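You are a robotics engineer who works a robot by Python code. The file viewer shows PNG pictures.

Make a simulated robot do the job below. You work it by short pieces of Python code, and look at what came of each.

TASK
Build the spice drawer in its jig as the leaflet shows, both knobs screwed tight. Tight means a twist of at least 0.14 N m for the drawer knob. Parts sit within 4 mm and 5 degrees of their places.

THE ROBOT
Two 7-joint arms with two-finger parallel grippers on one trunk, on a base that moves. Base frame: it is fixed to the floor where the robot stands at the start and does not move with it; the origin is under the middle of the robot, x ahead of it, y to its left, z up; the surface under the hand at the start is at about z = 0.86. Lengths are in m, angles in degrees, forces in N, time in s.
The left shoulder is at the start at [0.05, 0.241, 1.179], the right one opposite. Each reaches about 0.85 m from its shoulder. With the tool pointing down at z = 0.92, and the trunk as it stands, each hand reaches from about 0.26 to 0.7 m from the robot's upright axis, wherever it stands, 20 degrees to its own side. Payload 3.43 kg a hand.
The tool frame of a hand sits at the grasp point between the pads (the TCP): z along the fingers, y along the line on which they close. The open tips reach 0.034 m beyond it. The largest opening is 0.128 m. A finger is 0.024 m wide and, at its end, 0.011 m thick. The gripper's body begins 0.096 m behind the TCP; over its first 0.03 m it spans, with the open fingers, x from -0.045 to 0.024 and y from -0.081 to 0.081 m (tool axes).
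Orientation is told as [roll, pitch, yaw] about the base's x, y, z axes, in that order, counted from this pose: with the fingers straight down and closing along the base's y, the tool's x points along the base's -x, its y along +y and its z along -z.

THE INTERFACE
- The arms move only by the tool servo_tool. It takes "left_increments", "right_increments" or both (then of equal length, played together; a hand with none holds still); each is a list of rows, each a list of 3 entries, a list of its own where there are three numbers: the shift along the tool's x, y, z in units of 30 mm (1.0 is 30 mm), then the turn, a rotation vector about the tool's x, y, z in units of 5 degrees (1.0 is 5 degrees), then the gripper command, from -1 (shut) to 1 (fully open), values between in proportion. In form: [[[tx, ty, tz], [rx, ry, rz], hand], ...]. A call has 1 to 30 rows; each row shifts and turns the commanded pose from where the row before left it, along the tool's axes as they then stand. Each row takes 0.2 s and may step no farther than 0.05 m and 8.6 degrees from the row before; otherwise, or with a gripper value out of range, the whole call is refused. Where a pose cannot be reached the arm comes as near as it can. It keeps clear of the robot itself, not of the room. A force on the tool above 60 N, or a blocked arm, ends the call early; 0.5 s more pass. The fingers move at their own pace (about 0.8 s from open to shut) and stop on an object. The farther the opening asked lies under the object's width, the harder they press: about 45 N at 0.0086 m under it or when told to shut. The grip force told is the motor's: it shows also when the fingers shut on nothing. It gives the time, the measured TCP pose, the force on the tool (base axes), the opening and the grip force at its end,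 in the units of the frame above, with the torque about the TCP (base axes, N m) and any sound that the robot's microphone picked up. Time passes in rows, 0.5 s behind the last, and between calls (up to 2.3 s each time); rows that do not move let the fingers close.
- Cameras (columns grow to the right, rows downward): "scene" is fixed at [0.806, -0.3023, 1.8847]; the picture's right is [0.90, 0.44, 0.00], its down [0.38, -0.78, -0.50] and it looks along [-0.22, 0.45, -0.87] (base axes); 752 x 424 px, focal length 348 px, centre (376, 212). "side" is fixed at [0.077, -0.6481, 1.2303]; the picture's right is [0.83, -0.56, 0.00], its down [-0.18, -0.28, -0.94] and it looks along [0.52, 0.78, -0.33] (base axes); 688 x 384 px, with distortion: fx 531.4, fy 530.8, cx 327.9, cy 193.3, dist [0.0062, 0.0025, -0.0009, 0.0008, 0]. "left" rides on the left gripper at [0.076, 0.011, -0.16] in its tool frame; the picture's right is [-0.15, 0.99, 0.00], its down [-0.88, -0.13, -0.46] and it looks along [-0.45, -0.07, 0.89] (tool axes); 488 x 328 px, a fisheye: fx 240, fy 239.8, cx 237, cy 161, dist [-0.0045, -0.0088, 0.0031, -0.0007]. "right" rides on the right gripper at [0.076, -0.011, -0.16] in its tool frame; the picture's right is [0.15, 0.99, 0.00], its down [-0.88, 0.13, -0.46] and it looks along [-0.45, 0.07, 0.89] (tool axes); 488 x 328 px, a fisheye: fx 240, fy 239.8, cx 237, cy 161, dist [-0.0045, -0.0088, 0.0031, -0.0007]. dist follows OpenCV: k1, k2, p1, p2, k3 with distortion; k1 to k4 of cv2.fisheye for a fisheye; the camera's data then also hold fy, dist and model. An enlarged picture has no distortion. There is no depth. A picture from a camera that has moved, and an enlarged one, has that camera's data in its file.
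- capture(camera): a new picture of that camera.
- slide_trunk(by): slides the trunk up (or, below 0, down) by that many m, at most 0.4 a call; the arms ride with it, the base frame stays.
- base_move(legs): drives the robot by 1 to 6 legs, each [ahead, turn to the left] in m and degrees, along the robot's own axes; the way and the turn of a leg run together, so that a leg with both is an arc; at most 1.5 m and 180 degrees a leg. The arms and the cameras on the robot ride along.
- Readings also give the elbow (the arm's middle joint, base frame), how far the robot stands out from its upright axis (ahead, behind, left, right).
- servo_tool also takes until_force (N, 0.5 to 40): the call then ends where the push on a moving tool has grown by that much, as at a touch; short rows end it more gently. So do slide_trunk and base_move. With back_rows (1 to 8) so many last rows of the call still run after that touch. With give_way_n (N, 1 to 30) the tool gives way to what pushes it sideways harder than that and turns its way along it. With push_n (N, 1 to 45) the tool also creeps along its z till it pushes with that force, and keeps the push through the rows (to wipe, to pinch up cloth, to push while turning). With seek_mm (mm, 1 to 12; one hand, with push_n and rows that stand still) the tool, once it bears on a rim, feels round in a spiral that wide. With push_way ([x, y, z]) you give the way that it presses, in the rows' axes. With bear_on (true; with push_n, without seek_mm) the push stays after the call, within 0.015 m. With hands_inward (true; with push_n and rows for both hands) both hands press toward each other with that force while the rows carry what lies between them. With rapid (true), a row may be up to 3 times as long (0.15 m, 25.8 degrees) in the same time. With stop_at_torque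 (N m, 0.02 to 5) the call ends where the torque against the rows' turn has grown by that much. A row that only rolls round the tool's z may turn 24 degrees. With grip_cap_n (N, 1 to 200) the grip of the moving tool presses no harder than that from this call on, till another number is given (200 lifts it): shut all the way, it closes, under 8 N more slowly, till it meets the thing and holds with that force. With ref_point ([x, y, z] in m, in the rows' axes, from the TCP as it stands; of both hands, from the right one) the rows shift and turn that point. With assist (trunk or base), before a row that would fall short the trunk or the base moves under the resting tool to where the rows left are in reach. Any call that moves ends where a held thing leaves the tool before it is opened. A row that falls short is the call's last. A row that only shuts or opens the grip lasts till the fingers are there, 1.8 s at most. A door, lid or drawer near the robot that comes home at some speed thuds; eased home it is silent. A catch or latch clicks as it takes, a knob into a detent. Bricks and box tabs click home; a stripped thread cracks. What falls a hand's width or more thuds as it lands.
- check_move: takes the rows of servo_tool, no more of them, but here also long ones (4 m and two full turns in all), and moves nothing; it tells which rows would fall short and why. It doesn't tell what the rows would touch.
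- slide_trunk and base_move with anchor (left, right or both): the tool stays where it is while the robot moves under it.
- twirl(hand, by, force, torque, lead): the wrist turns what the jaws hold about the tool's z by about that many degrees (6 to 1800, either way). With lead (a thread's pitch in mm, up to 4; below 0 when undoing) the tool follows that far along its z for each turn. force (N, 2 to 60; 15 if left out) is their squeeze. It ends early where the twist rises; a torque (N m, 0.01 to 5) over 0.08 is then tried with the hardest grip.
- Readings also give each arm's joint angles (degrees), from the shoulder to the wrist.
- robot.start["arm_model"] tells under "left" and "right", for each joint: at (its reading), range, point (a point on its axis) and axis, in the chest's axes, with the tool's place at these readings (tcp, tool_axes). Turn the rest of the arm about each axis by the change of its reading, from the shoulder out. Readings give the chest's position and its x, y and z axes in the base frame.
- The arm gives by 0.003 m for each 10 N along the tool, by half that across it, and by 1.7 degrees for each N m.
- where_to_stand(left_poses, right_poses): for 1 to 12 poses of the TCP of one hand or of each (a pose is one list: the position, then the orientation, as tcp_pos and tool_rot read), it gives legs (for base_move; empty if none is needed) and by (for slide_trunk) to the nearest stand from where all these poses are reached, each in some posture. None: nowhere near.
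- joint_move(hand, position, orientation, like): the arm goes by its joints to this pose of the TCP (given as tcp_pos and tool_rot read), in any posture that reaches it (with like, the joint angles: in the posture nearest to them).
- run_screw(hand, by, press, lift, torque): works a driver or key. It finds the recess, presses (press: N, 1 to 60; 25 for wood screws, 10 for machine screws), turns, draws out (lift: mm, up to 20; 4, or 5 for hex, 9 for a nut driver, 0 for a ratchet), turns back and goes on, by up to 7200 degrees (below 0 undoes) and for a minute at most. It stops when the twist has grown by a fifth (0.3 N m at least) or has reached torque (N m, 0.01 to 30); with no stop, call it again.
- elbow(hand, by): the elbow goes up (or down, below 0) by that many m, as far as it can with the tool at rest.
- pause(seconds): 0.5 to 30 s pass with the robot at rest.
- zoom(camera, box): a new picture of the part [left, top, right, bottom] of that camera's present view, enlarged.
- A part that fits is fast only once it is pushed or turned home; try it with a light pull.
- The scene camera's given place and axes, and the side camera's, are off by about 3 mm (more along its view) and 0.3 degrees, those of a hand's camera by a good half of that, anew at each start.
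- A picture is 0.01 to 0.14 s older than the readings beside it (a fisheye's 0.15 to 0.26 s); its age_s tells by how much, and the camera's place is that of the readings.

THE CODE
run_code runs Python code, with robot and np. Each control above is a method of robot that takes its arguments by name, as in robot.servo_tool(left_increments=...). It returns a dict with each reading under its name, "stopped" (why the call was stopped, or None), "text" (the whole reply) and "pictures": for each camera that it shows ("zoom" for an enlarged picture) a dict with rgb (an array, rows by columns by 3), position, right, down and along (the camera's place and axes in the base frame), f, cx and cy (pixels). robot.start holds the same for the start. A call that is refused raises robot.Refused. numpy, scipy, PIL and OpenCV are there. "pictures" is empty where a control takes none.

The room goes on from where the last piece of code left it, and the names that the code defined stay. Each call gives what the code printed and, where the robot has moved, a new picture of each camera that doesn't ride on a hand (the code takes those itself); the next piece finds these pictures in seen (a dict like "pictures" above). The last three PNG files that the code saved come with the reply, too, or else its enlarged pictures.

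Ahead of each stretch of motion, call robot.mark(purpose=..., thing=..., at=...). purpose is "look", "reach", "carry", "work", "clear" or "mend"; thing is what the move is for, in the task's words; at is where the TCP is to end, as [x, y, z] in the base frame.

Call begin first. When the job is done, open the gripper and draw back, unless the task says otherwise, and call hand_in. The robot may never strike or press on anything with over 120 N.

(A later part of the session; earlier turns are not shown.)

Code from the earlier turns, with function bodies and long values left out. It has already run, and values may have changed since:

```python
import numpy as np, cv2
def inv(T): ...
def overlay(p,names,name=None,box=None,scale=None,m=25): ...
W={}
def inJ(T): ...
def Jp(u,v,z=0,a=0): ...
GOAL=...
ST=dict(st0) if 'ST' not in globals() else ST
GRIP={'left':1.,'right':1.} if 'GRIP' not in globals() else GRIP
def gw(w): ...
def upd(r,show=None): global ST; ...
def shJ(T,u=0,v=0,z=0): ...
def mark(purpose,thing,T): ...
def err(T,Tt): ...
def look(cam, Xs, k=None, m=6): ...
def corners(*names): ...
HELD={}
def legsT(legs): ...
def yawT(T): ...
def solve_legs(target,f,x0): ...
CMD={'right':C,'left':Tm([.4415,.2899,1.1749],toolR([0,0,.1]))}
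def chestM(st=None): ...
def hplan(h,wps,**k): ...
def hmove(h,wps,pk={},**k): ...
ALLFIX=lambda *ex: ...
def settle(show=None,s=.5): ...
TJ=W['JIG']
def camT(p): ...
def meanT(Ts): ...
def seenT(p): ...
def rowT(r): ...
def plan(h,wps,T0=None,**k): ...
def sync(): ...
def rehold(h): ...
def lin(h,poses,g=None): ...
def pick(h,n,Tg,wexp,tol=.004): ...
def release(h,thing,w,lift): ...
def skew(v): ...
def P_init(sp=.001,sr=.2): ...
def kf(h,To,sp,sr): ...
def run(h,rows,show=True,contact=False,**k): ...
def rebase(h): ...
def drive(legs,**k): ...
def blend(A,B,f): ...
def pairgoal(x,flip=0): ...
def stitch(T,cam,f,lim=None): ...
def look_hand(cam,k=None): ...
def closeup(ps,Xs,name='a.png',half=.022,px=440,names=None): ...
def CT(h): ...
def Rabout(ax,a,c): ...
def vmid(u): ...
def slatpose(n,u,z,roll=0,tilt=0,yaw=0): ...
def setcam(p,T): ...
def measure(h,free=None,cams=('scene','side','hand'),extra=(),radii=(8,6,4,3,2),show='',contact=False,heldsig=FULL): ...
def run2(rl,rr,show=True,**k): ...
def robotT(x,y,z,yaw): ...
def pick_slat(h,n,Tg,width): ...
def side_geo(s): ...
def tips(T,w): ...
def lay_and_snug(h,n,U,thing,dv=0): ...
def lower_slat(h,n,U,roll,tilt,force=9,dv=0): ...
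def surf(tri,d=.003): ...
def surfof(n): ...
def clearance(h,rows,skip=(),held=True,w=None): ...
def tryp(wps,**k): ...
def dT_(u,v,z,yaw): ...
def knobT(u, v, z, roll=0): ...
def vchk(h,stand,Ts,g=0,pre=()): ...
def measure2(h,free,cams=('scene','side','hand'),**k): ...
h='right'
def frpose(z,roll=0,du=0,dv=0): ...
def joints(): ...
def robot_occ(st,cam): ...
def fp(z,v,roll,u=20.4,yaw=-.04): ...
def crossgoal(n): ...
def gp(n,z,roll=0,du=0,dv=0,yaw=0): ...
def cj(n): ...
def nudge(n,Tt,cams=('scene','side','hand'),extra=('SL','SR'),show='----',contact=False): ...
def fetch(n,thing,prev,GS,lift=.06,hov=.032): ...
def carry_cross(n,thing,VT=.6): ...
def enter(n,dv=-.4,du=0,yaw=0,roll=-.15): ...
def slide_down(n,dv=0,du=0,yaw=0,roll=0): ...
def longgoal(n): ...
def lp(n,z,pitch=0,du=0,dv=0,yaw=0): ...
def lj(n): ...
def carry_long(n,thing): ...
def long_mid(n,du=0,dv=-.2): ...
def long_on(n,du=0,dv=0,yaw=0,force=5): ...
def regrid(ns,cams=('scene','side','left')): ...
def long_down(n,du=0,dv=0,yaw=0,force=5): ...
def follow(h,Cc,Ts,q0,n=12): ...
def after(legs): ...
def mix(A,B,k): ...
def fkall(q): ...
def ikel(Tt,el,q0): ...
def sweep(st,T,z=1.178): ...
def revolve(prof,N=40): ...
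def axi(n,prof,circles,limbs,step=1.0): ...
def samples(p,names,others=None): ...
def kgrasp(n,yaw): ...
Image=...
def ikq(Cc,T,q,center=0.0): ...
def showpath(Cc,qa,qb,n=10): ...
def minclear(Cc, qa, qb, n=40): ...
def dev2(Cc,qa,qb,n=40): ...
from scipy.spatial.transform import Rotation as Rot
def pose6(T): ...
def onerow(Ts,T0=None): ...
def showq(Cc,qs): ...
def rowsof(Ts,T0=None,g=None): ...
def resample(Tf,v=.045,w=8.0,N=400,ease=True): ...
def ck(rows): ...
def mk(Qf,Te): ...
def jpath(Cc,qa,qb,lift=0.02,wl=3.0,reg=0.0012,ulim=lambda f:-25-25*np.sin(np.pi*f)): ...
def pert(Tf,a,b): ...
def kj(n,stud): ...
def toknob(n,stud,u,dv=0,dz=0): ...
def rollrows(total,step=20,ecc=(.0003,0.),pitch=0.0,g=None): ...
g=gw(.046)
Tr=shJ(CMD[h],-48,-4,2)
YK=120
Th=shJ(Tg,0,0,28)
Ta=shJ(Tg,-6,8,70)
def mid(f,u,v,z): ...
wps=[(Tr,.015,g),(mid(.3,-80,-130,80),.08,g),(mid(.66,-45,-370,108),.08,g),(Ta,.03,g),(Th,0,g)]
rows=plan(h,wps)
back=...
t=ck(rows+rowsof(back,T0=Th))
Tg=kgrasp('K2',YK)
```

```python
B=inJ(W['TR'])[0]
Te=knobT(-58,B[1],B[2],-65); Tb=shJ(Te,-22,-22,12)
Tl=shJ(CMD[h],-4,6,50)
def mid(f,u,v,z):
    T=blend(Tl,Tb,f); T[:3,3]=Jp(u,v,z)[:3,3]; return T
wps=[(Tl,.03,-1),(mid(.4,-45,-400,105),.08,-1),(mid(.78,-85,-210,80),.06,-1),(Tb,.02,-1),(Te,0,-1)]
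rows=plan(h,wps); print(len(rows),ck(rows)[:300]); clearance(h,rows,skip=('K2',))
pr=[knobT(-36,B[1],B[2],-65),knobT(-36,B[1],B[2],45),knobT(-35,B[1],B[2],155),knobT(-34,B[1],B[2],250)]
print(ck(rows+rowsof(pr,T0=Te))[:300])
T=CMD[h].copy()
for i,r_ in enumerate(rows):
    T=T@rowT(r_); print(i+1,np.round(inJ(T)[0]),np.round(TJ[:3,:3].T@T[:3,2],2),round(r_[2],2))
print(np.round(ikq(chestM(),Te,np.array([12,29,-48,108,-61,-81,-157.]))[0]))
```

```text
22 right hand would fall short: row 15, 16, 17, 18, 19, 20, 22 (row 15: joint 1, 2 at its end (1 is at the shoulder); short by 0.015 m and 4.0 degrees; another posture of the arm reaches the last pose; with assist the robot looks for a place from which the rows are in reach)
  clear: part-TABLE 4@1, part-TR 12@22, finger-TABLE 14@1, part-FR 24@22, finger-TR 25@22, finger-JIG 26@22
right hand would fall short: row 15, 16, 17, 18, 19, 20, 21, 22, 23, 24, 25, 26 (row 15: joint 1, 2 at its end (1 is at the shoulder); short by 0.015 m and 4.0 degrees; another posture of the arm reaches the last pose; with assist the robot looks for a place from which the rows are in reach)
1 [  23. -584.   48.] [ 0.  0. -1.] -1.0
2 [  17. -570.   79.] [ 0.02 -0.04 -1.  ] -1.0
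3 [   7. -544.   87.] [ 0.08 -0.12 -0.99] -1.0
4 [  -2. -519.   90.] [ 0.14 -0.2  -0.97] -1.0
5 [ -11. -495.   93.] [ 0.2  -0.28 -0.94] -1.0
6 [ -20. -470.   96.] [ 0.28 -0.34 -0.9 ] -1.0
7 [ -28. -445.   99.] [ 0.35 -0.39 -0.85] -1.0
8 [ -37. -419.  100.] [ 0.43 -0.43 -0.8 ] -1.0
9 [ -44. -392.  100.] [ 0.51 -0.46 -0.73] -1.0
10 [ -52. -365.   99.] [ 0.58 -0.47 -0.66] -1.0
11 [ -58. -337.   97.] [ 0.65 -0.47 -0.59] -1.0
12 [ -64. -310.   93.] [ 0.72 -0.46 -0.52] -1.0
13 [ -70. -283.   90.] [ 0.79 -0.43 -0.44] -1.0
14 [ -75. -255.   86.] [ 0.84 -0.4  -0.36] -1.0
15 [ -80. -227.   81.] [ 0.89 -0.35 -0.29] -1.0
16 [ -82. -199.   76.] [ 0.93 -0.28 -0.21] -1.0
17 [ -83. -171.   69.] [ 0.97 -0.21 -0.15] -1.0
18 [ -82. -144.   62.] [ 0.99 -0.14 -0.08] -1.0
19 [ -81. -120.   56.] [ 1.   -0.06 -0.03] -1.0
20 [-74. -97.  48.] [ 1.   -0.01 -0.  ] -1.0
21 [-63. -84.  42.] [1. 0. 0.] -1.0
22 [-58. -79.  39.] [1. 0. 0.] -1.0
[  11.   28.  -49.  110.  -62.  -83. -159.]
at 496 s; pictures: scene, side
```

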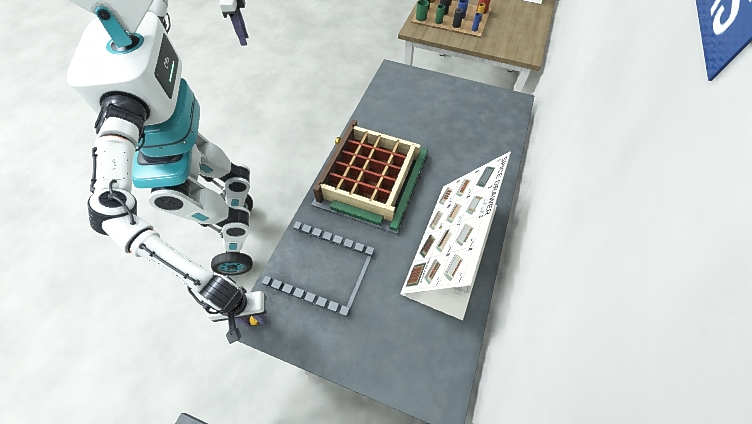

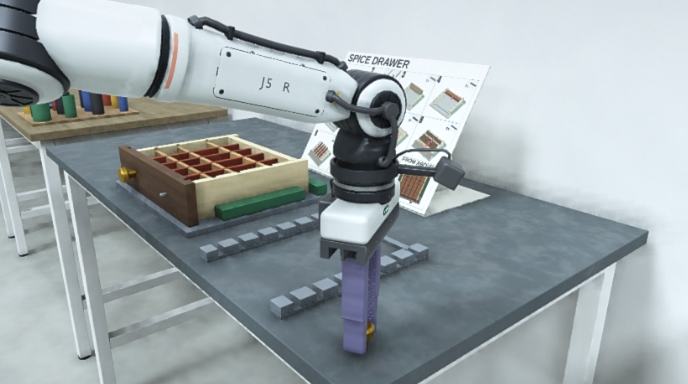

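```python
def mkrows(a,b,dz=0,du=0):
    def mid(f,u,v,z,s):
        T=blend(Tl,Tb,f); T[:3,3]=Jp(u+du*s,v,z+dz*s)[:3,3]
        T[:3,:3]=TJ[:3,:3]@Rot.from_rotvec(np.radians([a*s,b*s,0])).as_matrix()@TJ[:3,:3].T@T[:3,:3]
        return T
    wps=[(Tl,.03,-1),(mid(.4,-45,-400,105,1),.08,-1),(mid(.78,-85,-210,80,.6),.06,-1),(Tb,.02,-1),(Te,0,-1)]
    return plan(h,wps)
for du in (0,40):
  for a in (-30,-15,0,15,30,45):
    line=[]
    for b in (-30,-15,0,15):
        r_=mkrows(a,b,du=du); t=ck((r_+rowsof(pr,T0=Te))[:30]); line.append(('ok%d'%len(r_)) if t.startswith('every') else t[33:42]+t[t.find('(row')+8:t.find('(row')+22])
    print(du,a,line)
```

```text
0 -30 ['15, 16, 1 joint 1, 2 at', '15, 16, 1 joint 1, 2 at', '16, 17, 1 joint 1, 2 at', '17, 18, 1 joint 1, 2 at']
0 -15 ['ok23', '15, 16, 1 joint 1, 2 at', '15, 16, 1 joint 1, 2 at', '16, 17, 1 joint 1, 2 at']
0 0 ['ok23', '15, 16, 1 joint 1, 2 at', '15, 16, 1 joint 1, 2 at', '16, 17, 1 joint 1, 2 at']
0 15 ['ok24', 'ok23', '15, 16, 1 joint 1, 2 at', '16, 17, 1 joint 1, 2 at']
0 30 ['ok25', 'ok24', 'ok23', '16, 17, 1 joint 1, 2 at']
0 45 ['ok26', '12, 13, 1 joint 4 at it', 'ok24', '17, 18, 1 joint 1, 2 at']
40 -30 ['15, 16, 1 joint 1, 2 at', '15, 16, 1 joint 1, 2 at', '16, 17, 1 joint 1, 2 at', '17, 18, 1 joint 1, 2 at']
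40 -15 ['15, 16, 1 joint 1, 2 at', '15, 16, 1 joint 1, 2 at', '15, 16, 1 joint 1, 2 at', '17, 18, 1 joint 1, 2 at']
40 0 ['ok23', '15, 16, 1 joint 1, 2 at', '15, 16, 1 joint 1, 2 at', '17, 18, 1 joint 1, 2 at']
40 15 ['ok24', '15, 16, 1 joint 1, 2 at', '15, 16, 1 joint 1, 2 at', '16, 17, 1 joint 1, 2 at']
40 30 ['ok25', 'ok24', '16, 17, 1 joint 1, 2 at', '16, 17, 1 joint 1, 2 at']
40 45 ['ok26', 'ok25', 'ok24', 'ok24']
at 496 s; pictures: scene, side
```

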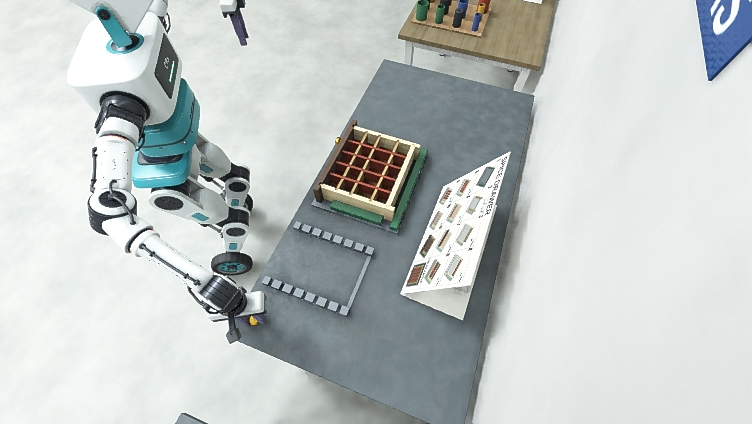

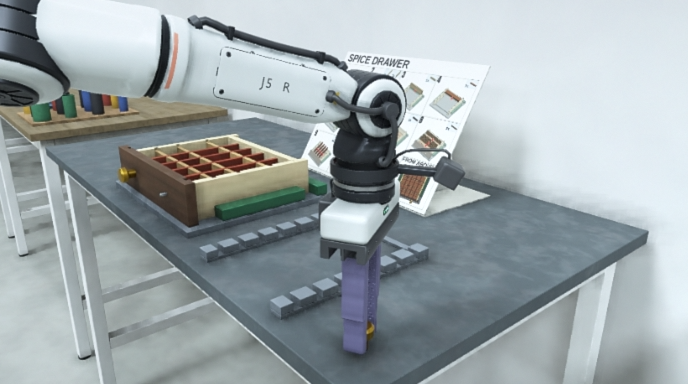

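```python
ok=[ck((mkrows(a,b)+rowsof(pr,T0=Te))[:30]).startswith('every') for a,b in ((20,-25),(14,-25),(26,-25),(20,-19),(20,-31))]
print(ok)
rows=mkrows(20,-25); c_=clearance(h,rows,skip=('K2',))
if all(ok):
    mark('carry','second knob',Te)
    run(h,rows)
    measure(h,cams=('scene','side','hand'),extra=('FR','TR'),heldsig=[.004,.004,.004,.02,.02,.02],show='-ab')
    kj('K2','TR'); print(np.round(HELD[h][1],4)); print(ST['right_elbow'])
```

```text
[True, True, True, True, True]
  clear: part-TABLE 4@1, part-TR 12@24, finger-TABLE 14@1, part-FR 24@24, finger-TR 25@24, finger-JIG 26@24
t 501.2 right [0.2698, 0.2599, 0.9083] [89.7, 25.1, -85.1] F [-0.1, 0.1, -0.5] M [0.02, 0.05, -0.02] w 0.0284 44.7 q [18.7, 33.1, -58.9, 109.7, -57.0, -89.5, -155.3]
  > right joints allow a turn about the tool's z of: [340.0, -40.0]
  > stops so far: 1
  reading - aim [ 1.15  0.13 -1.92] [ 0.1   0.27 -0.07]
K2 d [-2.23  1.84  0.61] [ 0.04 -0.51  0.52] sd [0.07 0.15 0.11] [1.14 0.29 0.29] scene:70/0.51 side:118/0.56 right:147/0.74
right d [ 0.12 -0.76 -0.96] [0.1  0.03 0.04] sd [0.35 0.29 0.26] [0.06 0.08 0.04] K2:147/0.74 FR:155/0.72 JIG:153/0.34
right seen - aim [-0.58  0.06 -1.48] [ 0.18  0.08 -0.04]
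K2 base J [-15.16 -77.87  37.09] axis tilt(v,z deg) [-0.11 -0.11] | stud [ 11.03 -79.02  38.68] | off v,z [ 1.14 -1.58] gap to face 26.2
[[ 0.5779 -0.8161 -0.003   0.0006]
 [-0.8161 -0.5779 -0.0015 -0.0014]
 [-0.0005  0.0033 -1.      0.0428]
 [ 0.      0.      0.      1.    ]]
[0.0457, -0.0628, 0.9242]
at 502 s; pictures: scene, side, a.png, b.png
```

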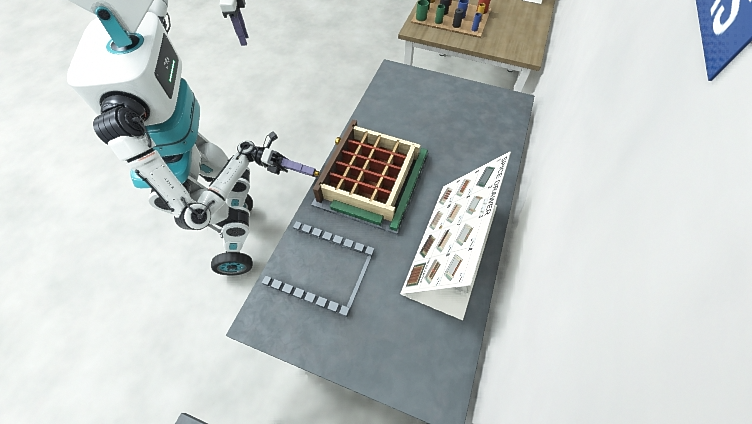

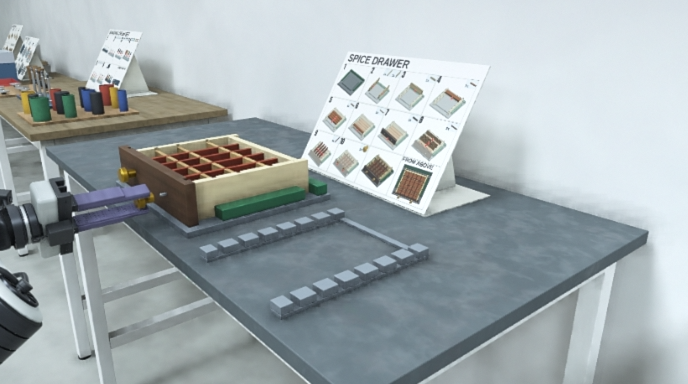

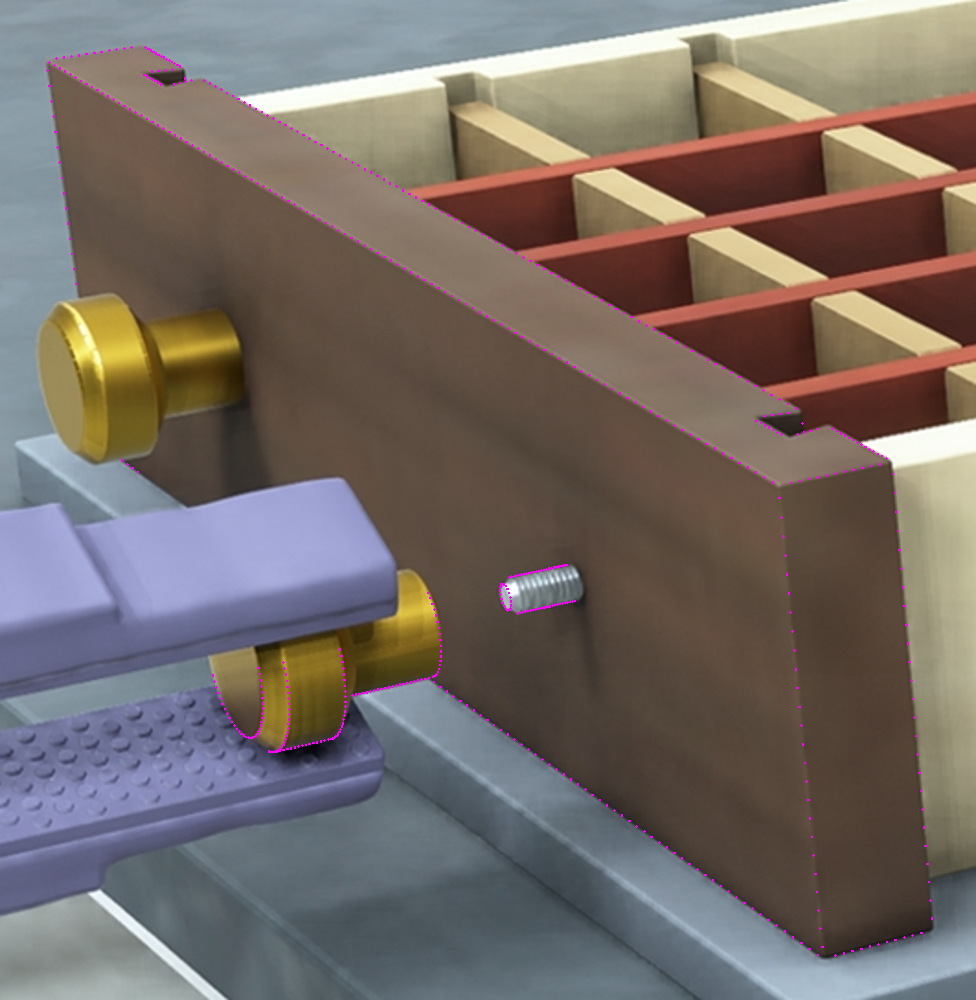

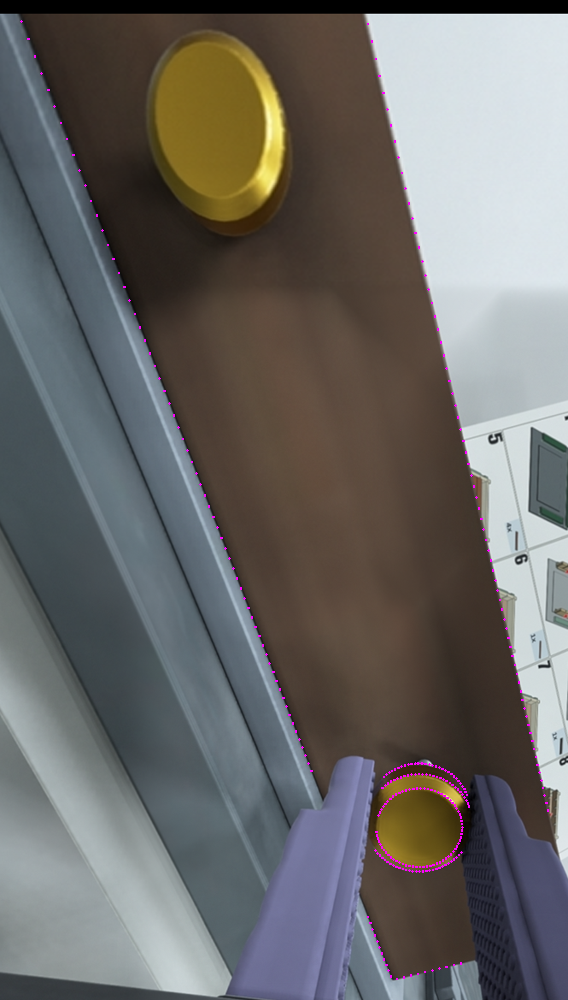

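```python
T0=CMD[h].copy(); dv,dz=-1.1,1.4
us=[3,7,10.5,12.5,14,15.2,16.5,18,19.5,20.7,21.6,22.2,22.8,23.4,24,24.6,25.2,25.8]
Ts=[shJ(T0,u,dv*min(1,u/7),dz*min(1,u/7)) for u in us]
mark('work','second knob',Ts[-4])
run(h,rowsof(Ts),contact=True,until_force=3)
measure(h,cams=('scene','side','hand'),extra=('FR','TR'),heldsig=[.003,.003,.003,.02,.02,.02],show='---',contact=True)
kj('K2','TR'); print(ST['right_force'],ST.get('right_mean force'))
p=look('side',np.vstack([corners('K2'),corners('TR')]),m=4); overlay(p,['K2','TR'],name='a.png');
```

```text
t 505.7 right [0.2932, 0.261, 0.9111] [89.7, 25.1, -85.2] F [-1.1, -0.2, -3.3] M [0.03, 0.05, 0.0] w 0.0284 45.2 q [20.4, 33.9, -57.3, 107.6, -54.6, -86.7, -154.6]
STOPPED stopped in row 17 (right hand): the force on the tool changed by as much as was asked; the commanded pose now lies on the row's line, as far along as the tool got
  > right joints allow a turn about the tool's z of: [340.0, -70.0]
  > stops so far: 1
  > stopped in row 17 (right hand): the force on the tool changed by as much as was asked; the commanded pose now lies on the row's line, as far along as the tool got
  reading - aim [0.   0.22 0.03] [ 0.11  0.24 -0.16]
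K2 d [-0.32  0.31  1.62] [ 0.04 -0.42 -0.46] sd [0.09 0.2  0.16] [1.14 0.38 0.33] scene:14/1.14 side:114/0.64 right:154/0.67
right d [ 0.22 -0.5  -0.42] [0.08 0.05 0.06] sd [0.36 0.33 0.24] [0.07 0.09 0.04] K2:154/0.67 FR:142/0.51 JIG:125/0.33
right seen - aim [-1.26 -0.8  -0.61] [0.23 0.33 0.01]
K2 base J [  8.04 -79.77  39.13] axis tilt(v,z deg) [ 0.28 -0.29] | stud [ 11.03 -79.02  38.68] | off v,z [-0.76  0.46] gap to face 3.0
[-0.3, 0.5, -4.0] [-0.06, -0.28, -3.07]
at 506 s; pictures: scene, side, a.png
```

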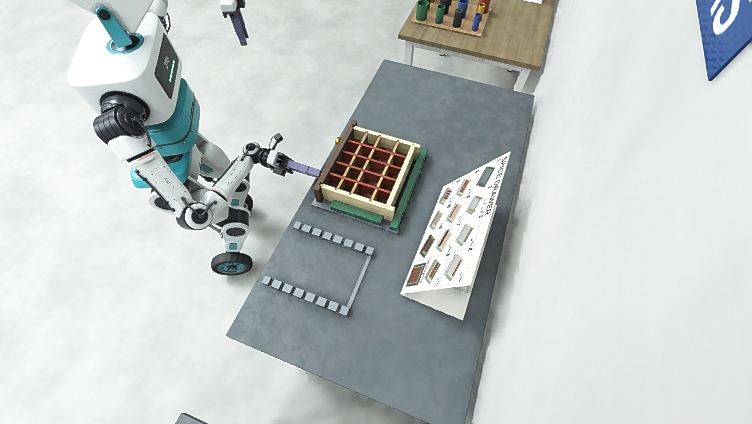

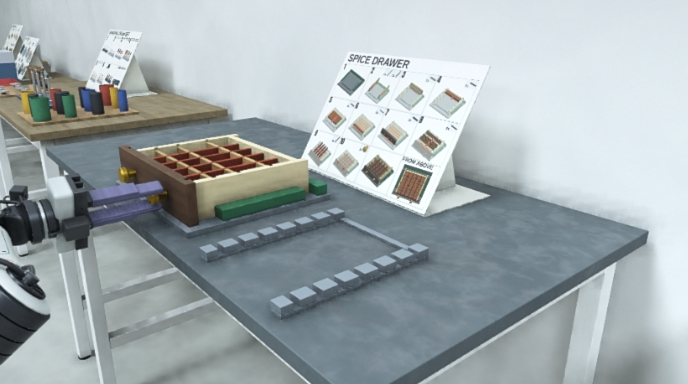

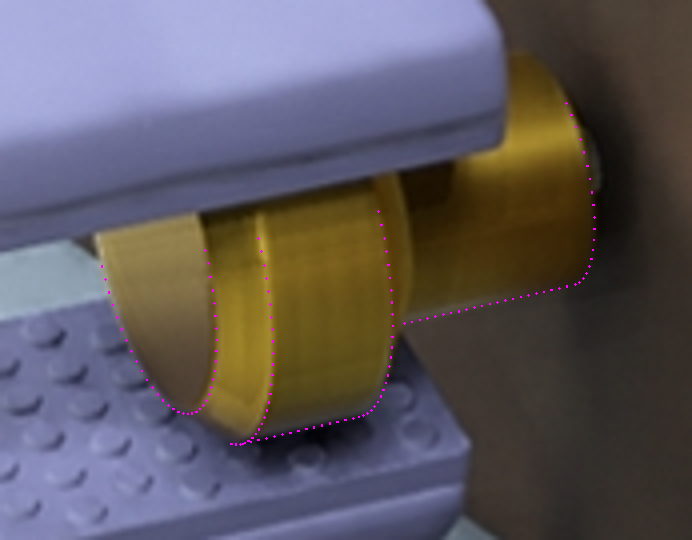

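```python
rows=rowsof([shJ(CMD[h],0.3,.3,-.6)])+rollrows(300,ecc=(0,0))
print(ck(rows))
run(h,rows,contact=True,push_n=4,stop_at_torque=.12)
print(ST['stopped'])
measure(h,cams=('scene','side','hand'),extra=('FR','TR'),heldsig=[.003,.003,.003,.02,.02,.02],show='---',contact=True)
kj('K2','TR'); print(ST['right_force'],ST.get('right_mean force'),ST['right_ft_torque'])
p=look('side',np.vstack([corners('K2'),corners('TR')]),m=8); overlay(p,['K2','TR','FR'],name='a.png');
```

```text
every row is in reach
t 509.9 right [0.2935, 0.2616, 0.9118] [90.1, -34.8, -85.1] F [-3.0, -0.2, -1.3] M [-0.04, 0.1, -0.02] w 0.0284 45.1 q [-4.1, 2.1, -17.5, 107.0, -78.3, -49.5, 128.7]
  > right joints allow a turn about the tool's z of: [40.0, -360.0]
  > stops so far: 1
  reading - aim [0.05 0.49 1.33] [ 0.21 -0.12 -0.13]
None
K2 d [ 0.99  1.57 -0.67] [-0.06  0.66  0.12] sd [0.06 0.17 0.13] [1.14 0.3  0.3 ] scene:20/0.97 side:152/0.64 right:134/0.55
right d [ 0.66 -0.34 -0.51] [0.02 0.08 0.03] sd [0.31 0.36 0.23] [0.09 0.07 0.03] K2:134/0.55 FR:89/0.41 JIG:103/0.18
right seen - aim [-0.72 -0.29  0.88] [ 0.28 -0.12 -0.22]
K2 base J [  9.07 -79.49  38.79] axis tilt(v,z deg) [-0.12  0.14] | stud [ 11.03 -79.02  38.68] | off v,z [-0.47  0.11] gap to face 1.96
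[-3.3, -1.5, -1.3] [-2.77, -1.53, -1.05] [-0.03, 0.07, 0.03]
at 510 s; pictures: scene, side, a.png
```

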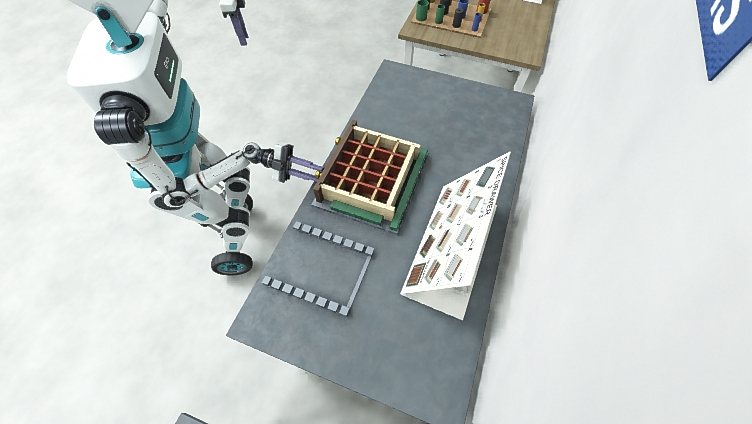

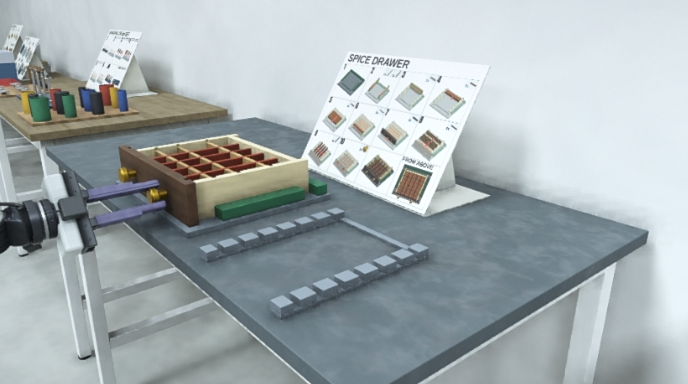

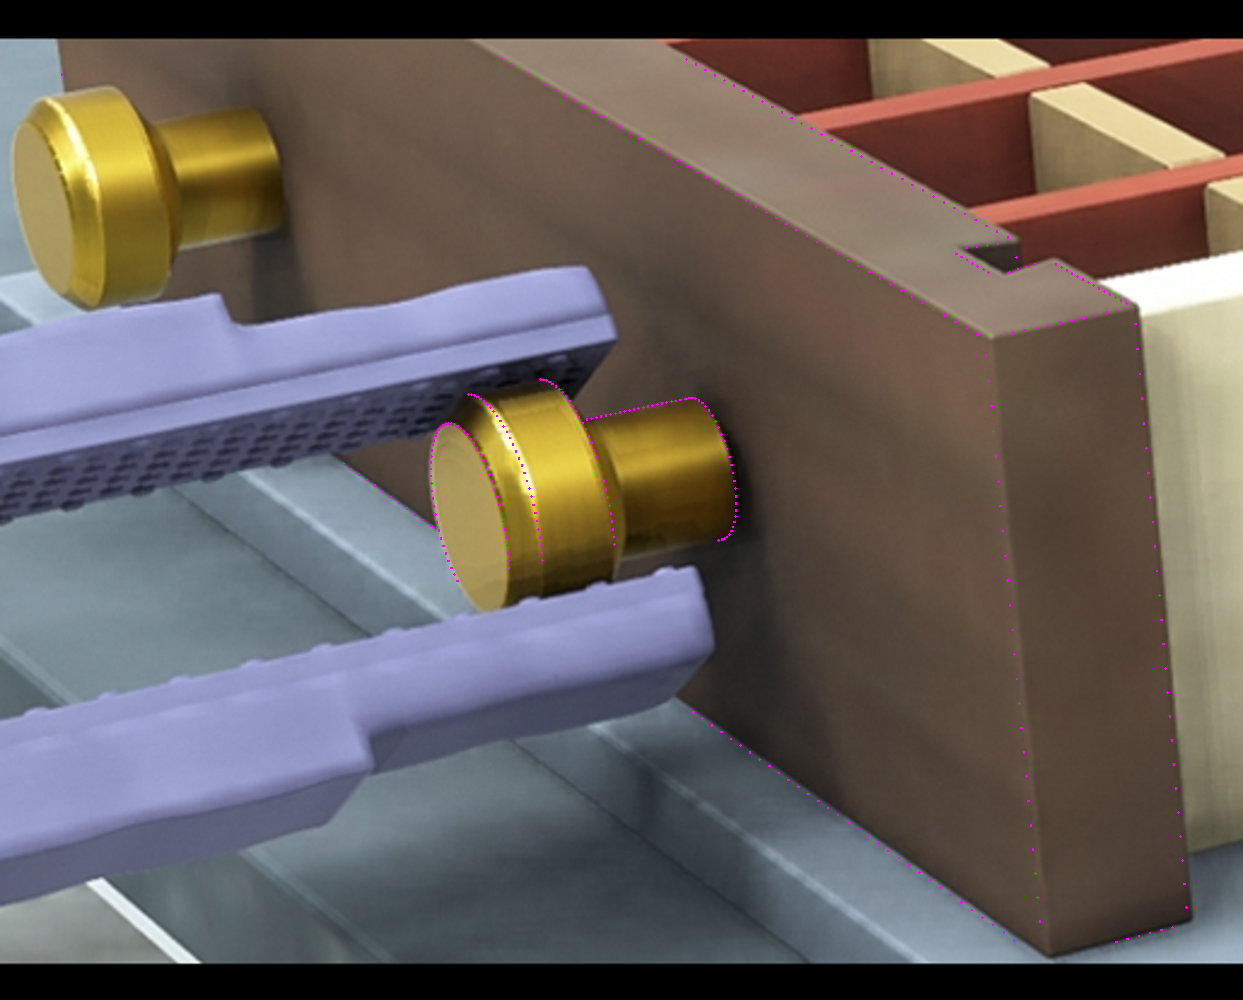

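```python
mark('work','second knob',shJ(CMD[h],2.1,0,0))
r=robot.twirl(hand='right',by=1100,lead=1,torque=.22)
upd(r,h); print('\n'.join(l for l in r['text'].split('\n') if not l.startswith('left')))
```

```text
t 582.7 right [0.2952, 0.2624, 0.9109] [-89.9, 20.5, 95.3] F [0.6, -0.2, -0.6] M [0.0, 0.0, -0.02] w 0.045 0.0 q [18.5, 32.9, -54.4, 106.9, -55.9, -84.3, -21.1]
STOPPED the twist at the wrist rose to the torque asked for
  > stops so far: 1
  > fingers rolled: 774.0
  > strokes: 7
  > stopped: the twist at the wrist rose to the torque asked for
time: 582.7
right_tcp_pos: [0.2952, 0.2624, 0.9109]
right_tool_rot: [-89.9, 20.5, 95.3]
right_force: [0.6, -0.2, -0.6]
right_mean force: [-0.05, -0.05, -0.04]
right_ft_torque: [0.0, 0.0, -0.02]
right_grip_width: 0.045
right_gripper_force: 0.0
right_joint angles: [18.5, 32.9, -54.4, 106.9, -55.9, -84.3, -21.1]
right_elbow: [0.0469, -0.0591, 0.9205]
trunk travel left (down, up): [-0.348, 0.053]
robot x, y, heading: [-0.3027, 0.1757, 35.1]
stands out: [0.576, 0.28, 0.594, 0.466]
chest position: [-0.3008, 0.1771, 1.1772]
chest axes: [[0.8158, 0.5784, 0.0], [-0.5784, 0.8158, 0.0], [0.0, 0.0, 1.0]]
stops so far: 1
fingers rolled: 774.0
strokes: 7
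stopped: the twist at the wrist rose to the torque asked for
at 583 s; pictures: scene, side
```

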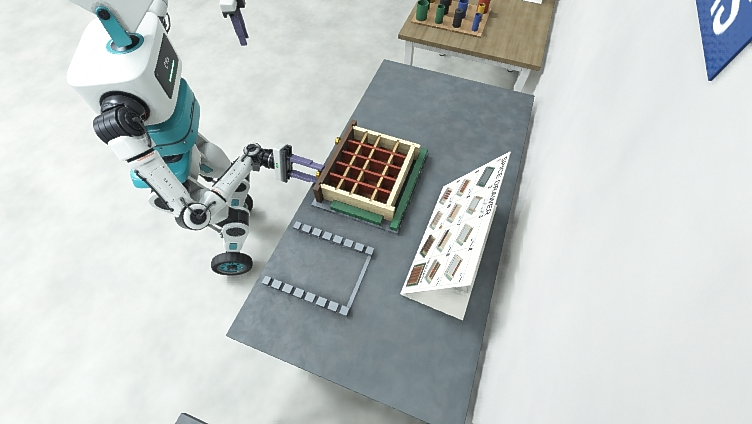

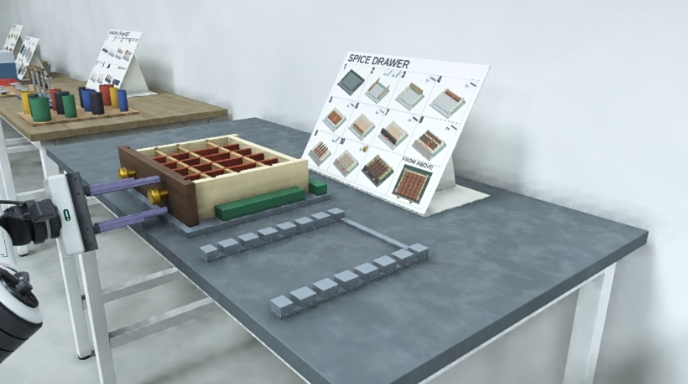

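```python
HELD.pop(h,None); GRIP[h]=gw(ST['right_grip_width']); rebase(h)
W['K2']=shJ(W['K2'],2.0,0,0)
Te=shJ(CMD[h],-105,-25,45)
rows=plan(h,[(shJ(CMD[h],-45,0,1),.015,GRIP[h]),(Te,0,gw(.08))],v=.035)
print(len(rows),ck(rows)); clearance(h,rows)
T=CMD[h].copy()
for i,r_ in enumerate(rows):
    T=T@rowT(r_); print(i+1,np.round(inJ(T)[0]),round(r_[2],2))
```

```text
6 every row is in reach
  clear: finger-JIG 4@1, finger-K2 6@1, finger-TABLE 10@1, finger-FR 11@1, finger-TR 19@1
1 [-45. -79.  40.] -0.3
2 [-74. -80.  42.] -0.28
3 [-100.  -88.   58.] -0.08
4 [-119.  -96.   71.] 0.09
5 [-131. -101.   80.] 0.2
6 [-136. -104.   84.] 0.25
at 583 s; pictures: scene, side
```

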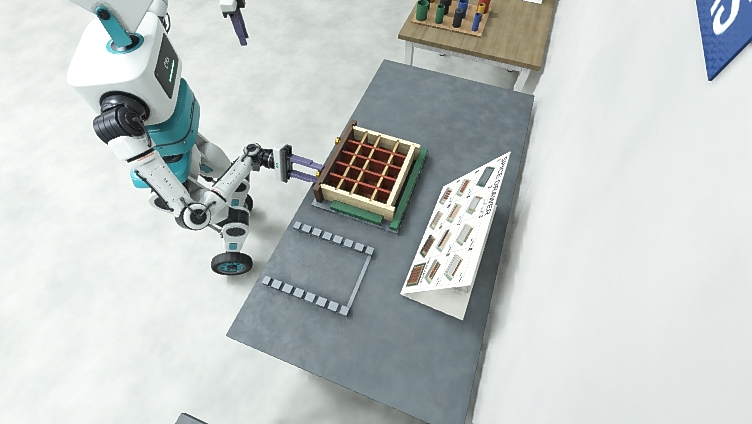

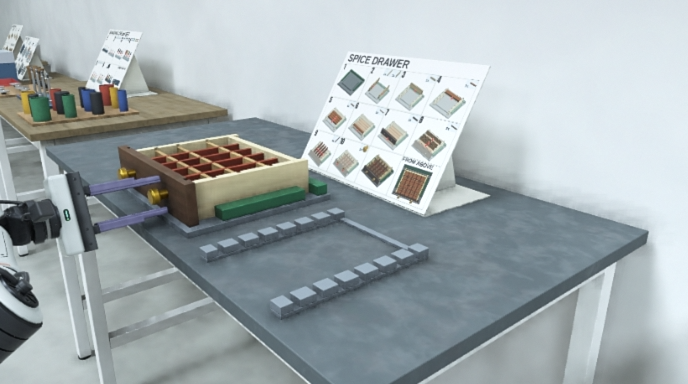

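```python
sig=[.001,.001,.001,.006,.006,.006]
measure(h,free={'K1':[.002,.002,.002,.02,.02,.02],'K2':[.002,.002,.002,.02,.02,.02],'FR':sig,'SL':sig,'SR':sig,'BK':sig},cams=('scene','side','hand'),extra=('K1','K2','FR','SL','SR','BK'),show='ab-')
for k in ('FR','SL','SR','BK','K1','K2'): print(k,inJ(W[k]))
for k in ('K1','K2'): print(k,'in FR frame',np.round((inv(W['FR'])@W[k])[:3,3]*1000,2))
```

```text
K1 d [-0.63 -0.32 -0.78] [ 0.01 -0.15  0.58] sd [0.09 0.3  0.18] [1.14 0.4  0.41] scene:25/0.69 side:120/0.77
K2 d [-0.44 -0.   -0.18] [ 0.07 -0.81 -0.14] sd [0.07 0.16 0.1 ] [1.14 0.25 0.27] scene:10/0.66 side:218/0.59 right:168/0.39
FR d [ 0.11 -0.23  0.16] [ 0.09 -0.78  0.21] sd [0.08 0.06 0.04] [0.01 0.07 0.01] scene:361/0.37 side:404/0.48 right:67/0.38
SL d [0.07 0.38 0.01] [ 0.31 -0.01 -0.08] sd [0.06 0.21 0.05] [0.19 0.04 0.06] scene:225/0.36 side:216/0.45
SR d [ 0.24  0.54 -0.04] [ 0.35  0.05 -0.07] sd [0.06 0.13 0.04] [0.12 0.03 0.04] scene:235/0.34 side:220/0.45
BK d [ 0.3  -0.44 -0.01] [ 0.   -0.12  0.02] sd [0.13 0.3  0.07] [0.06 0.12 0.05] scene:246/0.22 side:171/0.25
right d [-0.2  -0.01 -1.34] [ 0.08  0.08 -0.02] sd [0.28 0.28 0.24] [0.06 0.07 0.04] K2:168/0.39 FR:67/0.38 JIG:140/0.51
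right seen - aim [-0.13  0.12 -1.43] [-0.14  0.   -0.12]
FR to goal [0.3  0.94 0.14] [ 0.04 -0.78  0.09]
SL to goal [-0.11  0.26 -0.21] [ 0.31 -0.04 -0.32]
SR to goal [-0.09  0.72 -0.02] [ 0.35  0.02 -0.32]
BK to goal [ 0.59 -1.27 -0.01] [-0.01 -0.12 -0.04]
FR (array([20.78,  0.7 ,  0.24]), array([ 0.04, -0.78,  0.07]))
SL (array([155.39, 138.16,  -0.11]), array([ 0.31, -0.04, -0.32]))
SR (array([ 155.41, -137.18,    0.08]), array([ 0.35,  0.02, -0.32]))
BK (array([258.33,  -1.54,   0.09]), array([   0.01,    0.12, -179.97]))
K1 (array([10.58, 80.42, 38.29]), array([-90.24, -80.21,  90.36]))
K2 (array([ 10.63, -79.45,  38.61]), array([-129.11,   88.92,   50.88]))
K1 in FR frame [-9.59 79.76 38.13]
K2 in FR frame [ -9.72 -80.12  38.57]
at 583 s; pictures: scene, side, a.png, b.png
```

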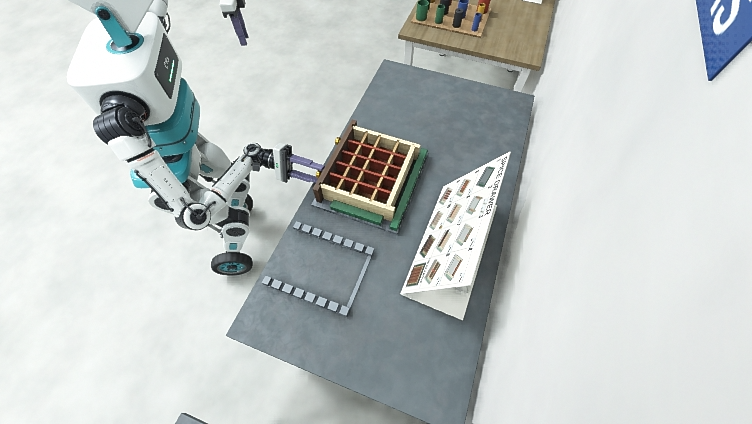

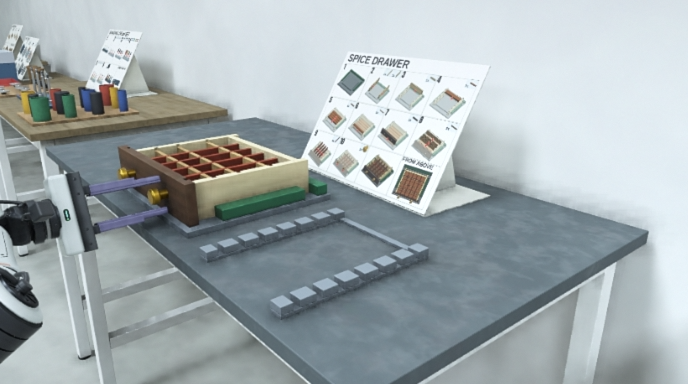

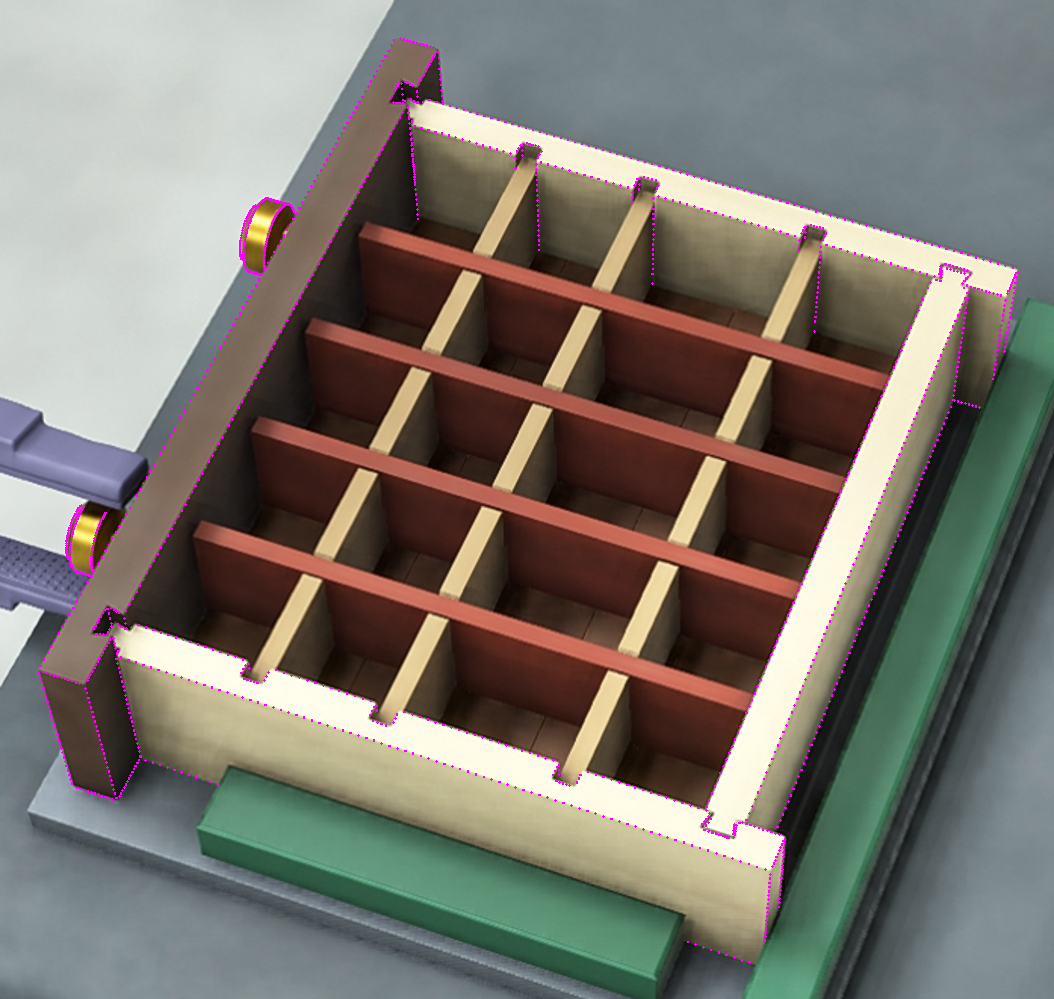

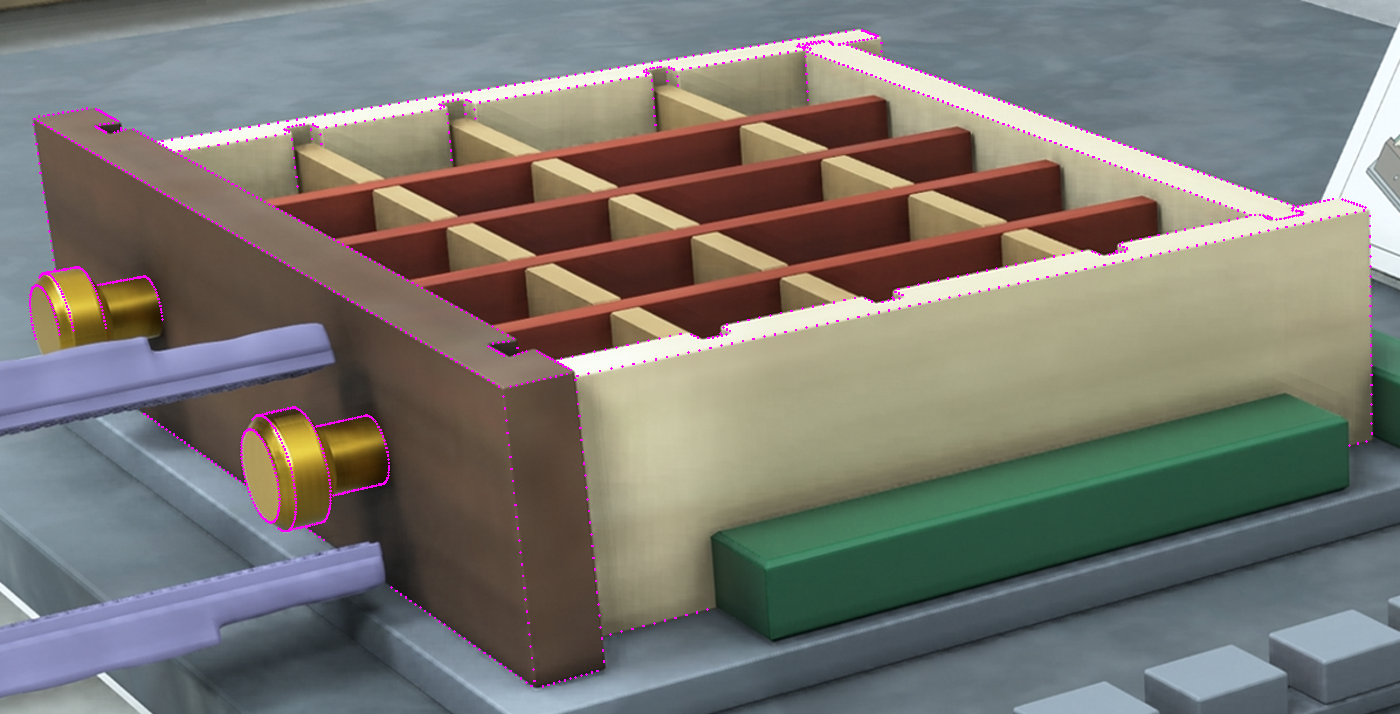

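```python
Te=shJ(CMD[h],-105,-25,45)
rows=plan(h,[(shJ(CMD[h],-45,0,1),.015,GRIP[h]),(Te,0,gw(.08))],v=.035)
mark('clear','second knob',Te)
run(h,rows)
regrid(['C1','C2','C3','L1','L2','L3','L4'],cams=('scene','side'))
for k in ('C1','C2','C3','L1','L2','L3','L4'): print(k,inJ(W[k]), err(W[k],GOAL[k]) if k in GOAL else '')
p=look('scene',corners('FR','BK','SL','SR','K1','K2'),m=10); Image.fromarray(p['rgb']).save('a.png')
p=look('side',corners('FR','BK','SL','SR','K1','K2'),m=10); Image.fromarray(p['rgb']).save('b.png')
r=robot.zoom(camera='side',box=[380,152,445,215]); Image.fromarray(r['pictures']['zoom']['rgb']).save('c.png')
```

```text
t 584.7 right [0.1936, 0.2263, 0.9553] [-89.8, 20.5, 95.5] F [0.0, 0.5, -0.4] M [0.0, 0.01, 0.02] w 0.0801 0.0 q [10.2, 34.2, -60.1, 127.5, -65.5, -97.8, -31.3]
  > right joints allow a turn about the tool's z of: [210.0, -150.0]
  > stops so far: 1
  reading - aim [ 0.68 -2.01  0.36] [0.08 0.09 0.24]
C1 d [ 0.13 -0.51 -0.02] [0.02 0.   0.06] sd [0.03 0.14 0.04] [0.03 0.   0.03] scene:180/0.41 side:158/0.23
C2 d [ 0.08 -0.58 -0.  ] [0.02 0.   0.05] sd [0.04 0.14 0.04] [0.03 0.   0.03] scene:157/0.46 side:159/0.21
C3 d [ 0.08 -0.62 -0.01] [0.01 0.   0.04] sd [0.04 0.15 0.04] [0.03 0.   0.03] scene:120/0.14 side:159/0.25
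FR d [0.01 0.   0.  ] [0. 0. 0.] sd [0.03 0.06 0.  ] [0.   0.   0.01] scene:361/0.38 side:436/0.47
L1 d [ 0.06  0.04 -0.03] [ 0.35  0.   -0.02] sd [0.13 0.17 0.07] [0.23 0.   0.08] scene:157/0.16 side:113/0.15
L2 d [ 0.09 -0.22 -0.14] [ 0.91  0.   -0.08] sd [0.14 0.16 0.07] [0.22 0.   0.07] scene:157/0.13 side:115/0.18
L3 d [-0.07 -0.31  0.01] [ 0.21  0.   -0.1 ] sd [0.13 0.15 0.07] [0.21 0.   0.07] scene:163/0.15 side:116/0.44
L4 d [0.16 0.13 0.02] [-0.03  0.   -0.08] sd [0.13 0.15 0.07] [0.21 0.   0.06] scene:163/0.14 side:115/0.14
C1 to goal [ 0.46 -1.37  0.35] [ 0.   -0.23  0.06]
C2 to goal [ 0.44 -1.13  0.36] [-0.01 -0.41  0.02]
C3 to goal [ 0.52 -0.43  0.32] [-0.02 -0.26  0.03]
FR to goal [0.31 0.94 0.14] [ 0.04 -0.78  0.1 ]
L1 to goal [ 0.29 -0.76  0.34] [ 0.1  -0.01  0.32]
L2 to goal [ 0.03 -0.54  0.37] [-0.03  0.01 -0.06]
L3 to goal [0.23 0.75 0.47] [0.48 0.12 0.02]
L4 to goal [ 0.16 -0.72  0.42] [ 0.24  0.05 -0.05]
C1 [80.76 -0.47 17.85] [ 0.   -0.23 -0.01]
C2 [130.91  -0.53  17.86] [-0.01 -0.41 -0.01]
C3 [200.9   -0.59  17.82] [-0.02 -0.26 -0.01]
FR [20.79  0.71  0.24] [ 0.04 -0.78  0.07]
L1 [140.68  77.94  17.84] [ 0.1  -0.01 -0.09]
L2 [140.64  25.4   17.87] [-0.03  0.01 -0.08]
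L3 [140.83 -25.97  17.97] [ 0.48  0.12 -0.02]
L4 [140.73 -78.66  17.92] [ 0.24  0.05 -0.06]
C1 (array([80.76, -0.47, 17.85]), array([ 0.  , -0.23, -0.01])) (array([ 0.46, -1.37,  0.35]), array([ 0.  , -0.23,  0.06]))
C2 (array([130.91,  -0.53,  17.86]), array([-0.01, -0.41, -0.01])) (array([ 0.44, -1.13,  0.36]), array([-0.01, -0.41,  0.02]))
C3 (array([200.9 ,  -0.59,  17.82]), array([-0.02, -0.26, -0.01])) (array([ 0.52, -0.43,  0.32]), array([-0.02, -0.26,  0.03]))
L1 (array([140.68,  77.94,  17.84]), array([ 0.1 , -0.01, -0.09])) (array([ 0.29, -0.76,  0.34]), array([ 0.1 , -0.01,  0.32]))
L2 (array([140.64,  25.4 ,  17.87]), array([-0.03,  0.01, -0.08])) (array([ 0.03, -0.54,  0.37]), array([-0.03,  0.01, -0.06]))
L3 (array([140.83, -25.97,  17.97]), array([ 0.48,  0.12, -0.02])) (array([0.23, 0.75, 0.47]), array([0.48, 0.12, 0.02]))
L4 (array([140.73, -78.66,  17.92]), array([ 0.24,  0.05, -0.06])) (array([ 0.16, -0.72,  0.42]), array([ 0.24,  0.05, -0.05]))
at 585 s; pictures: scene, side, a.png, b.png, c.png
```

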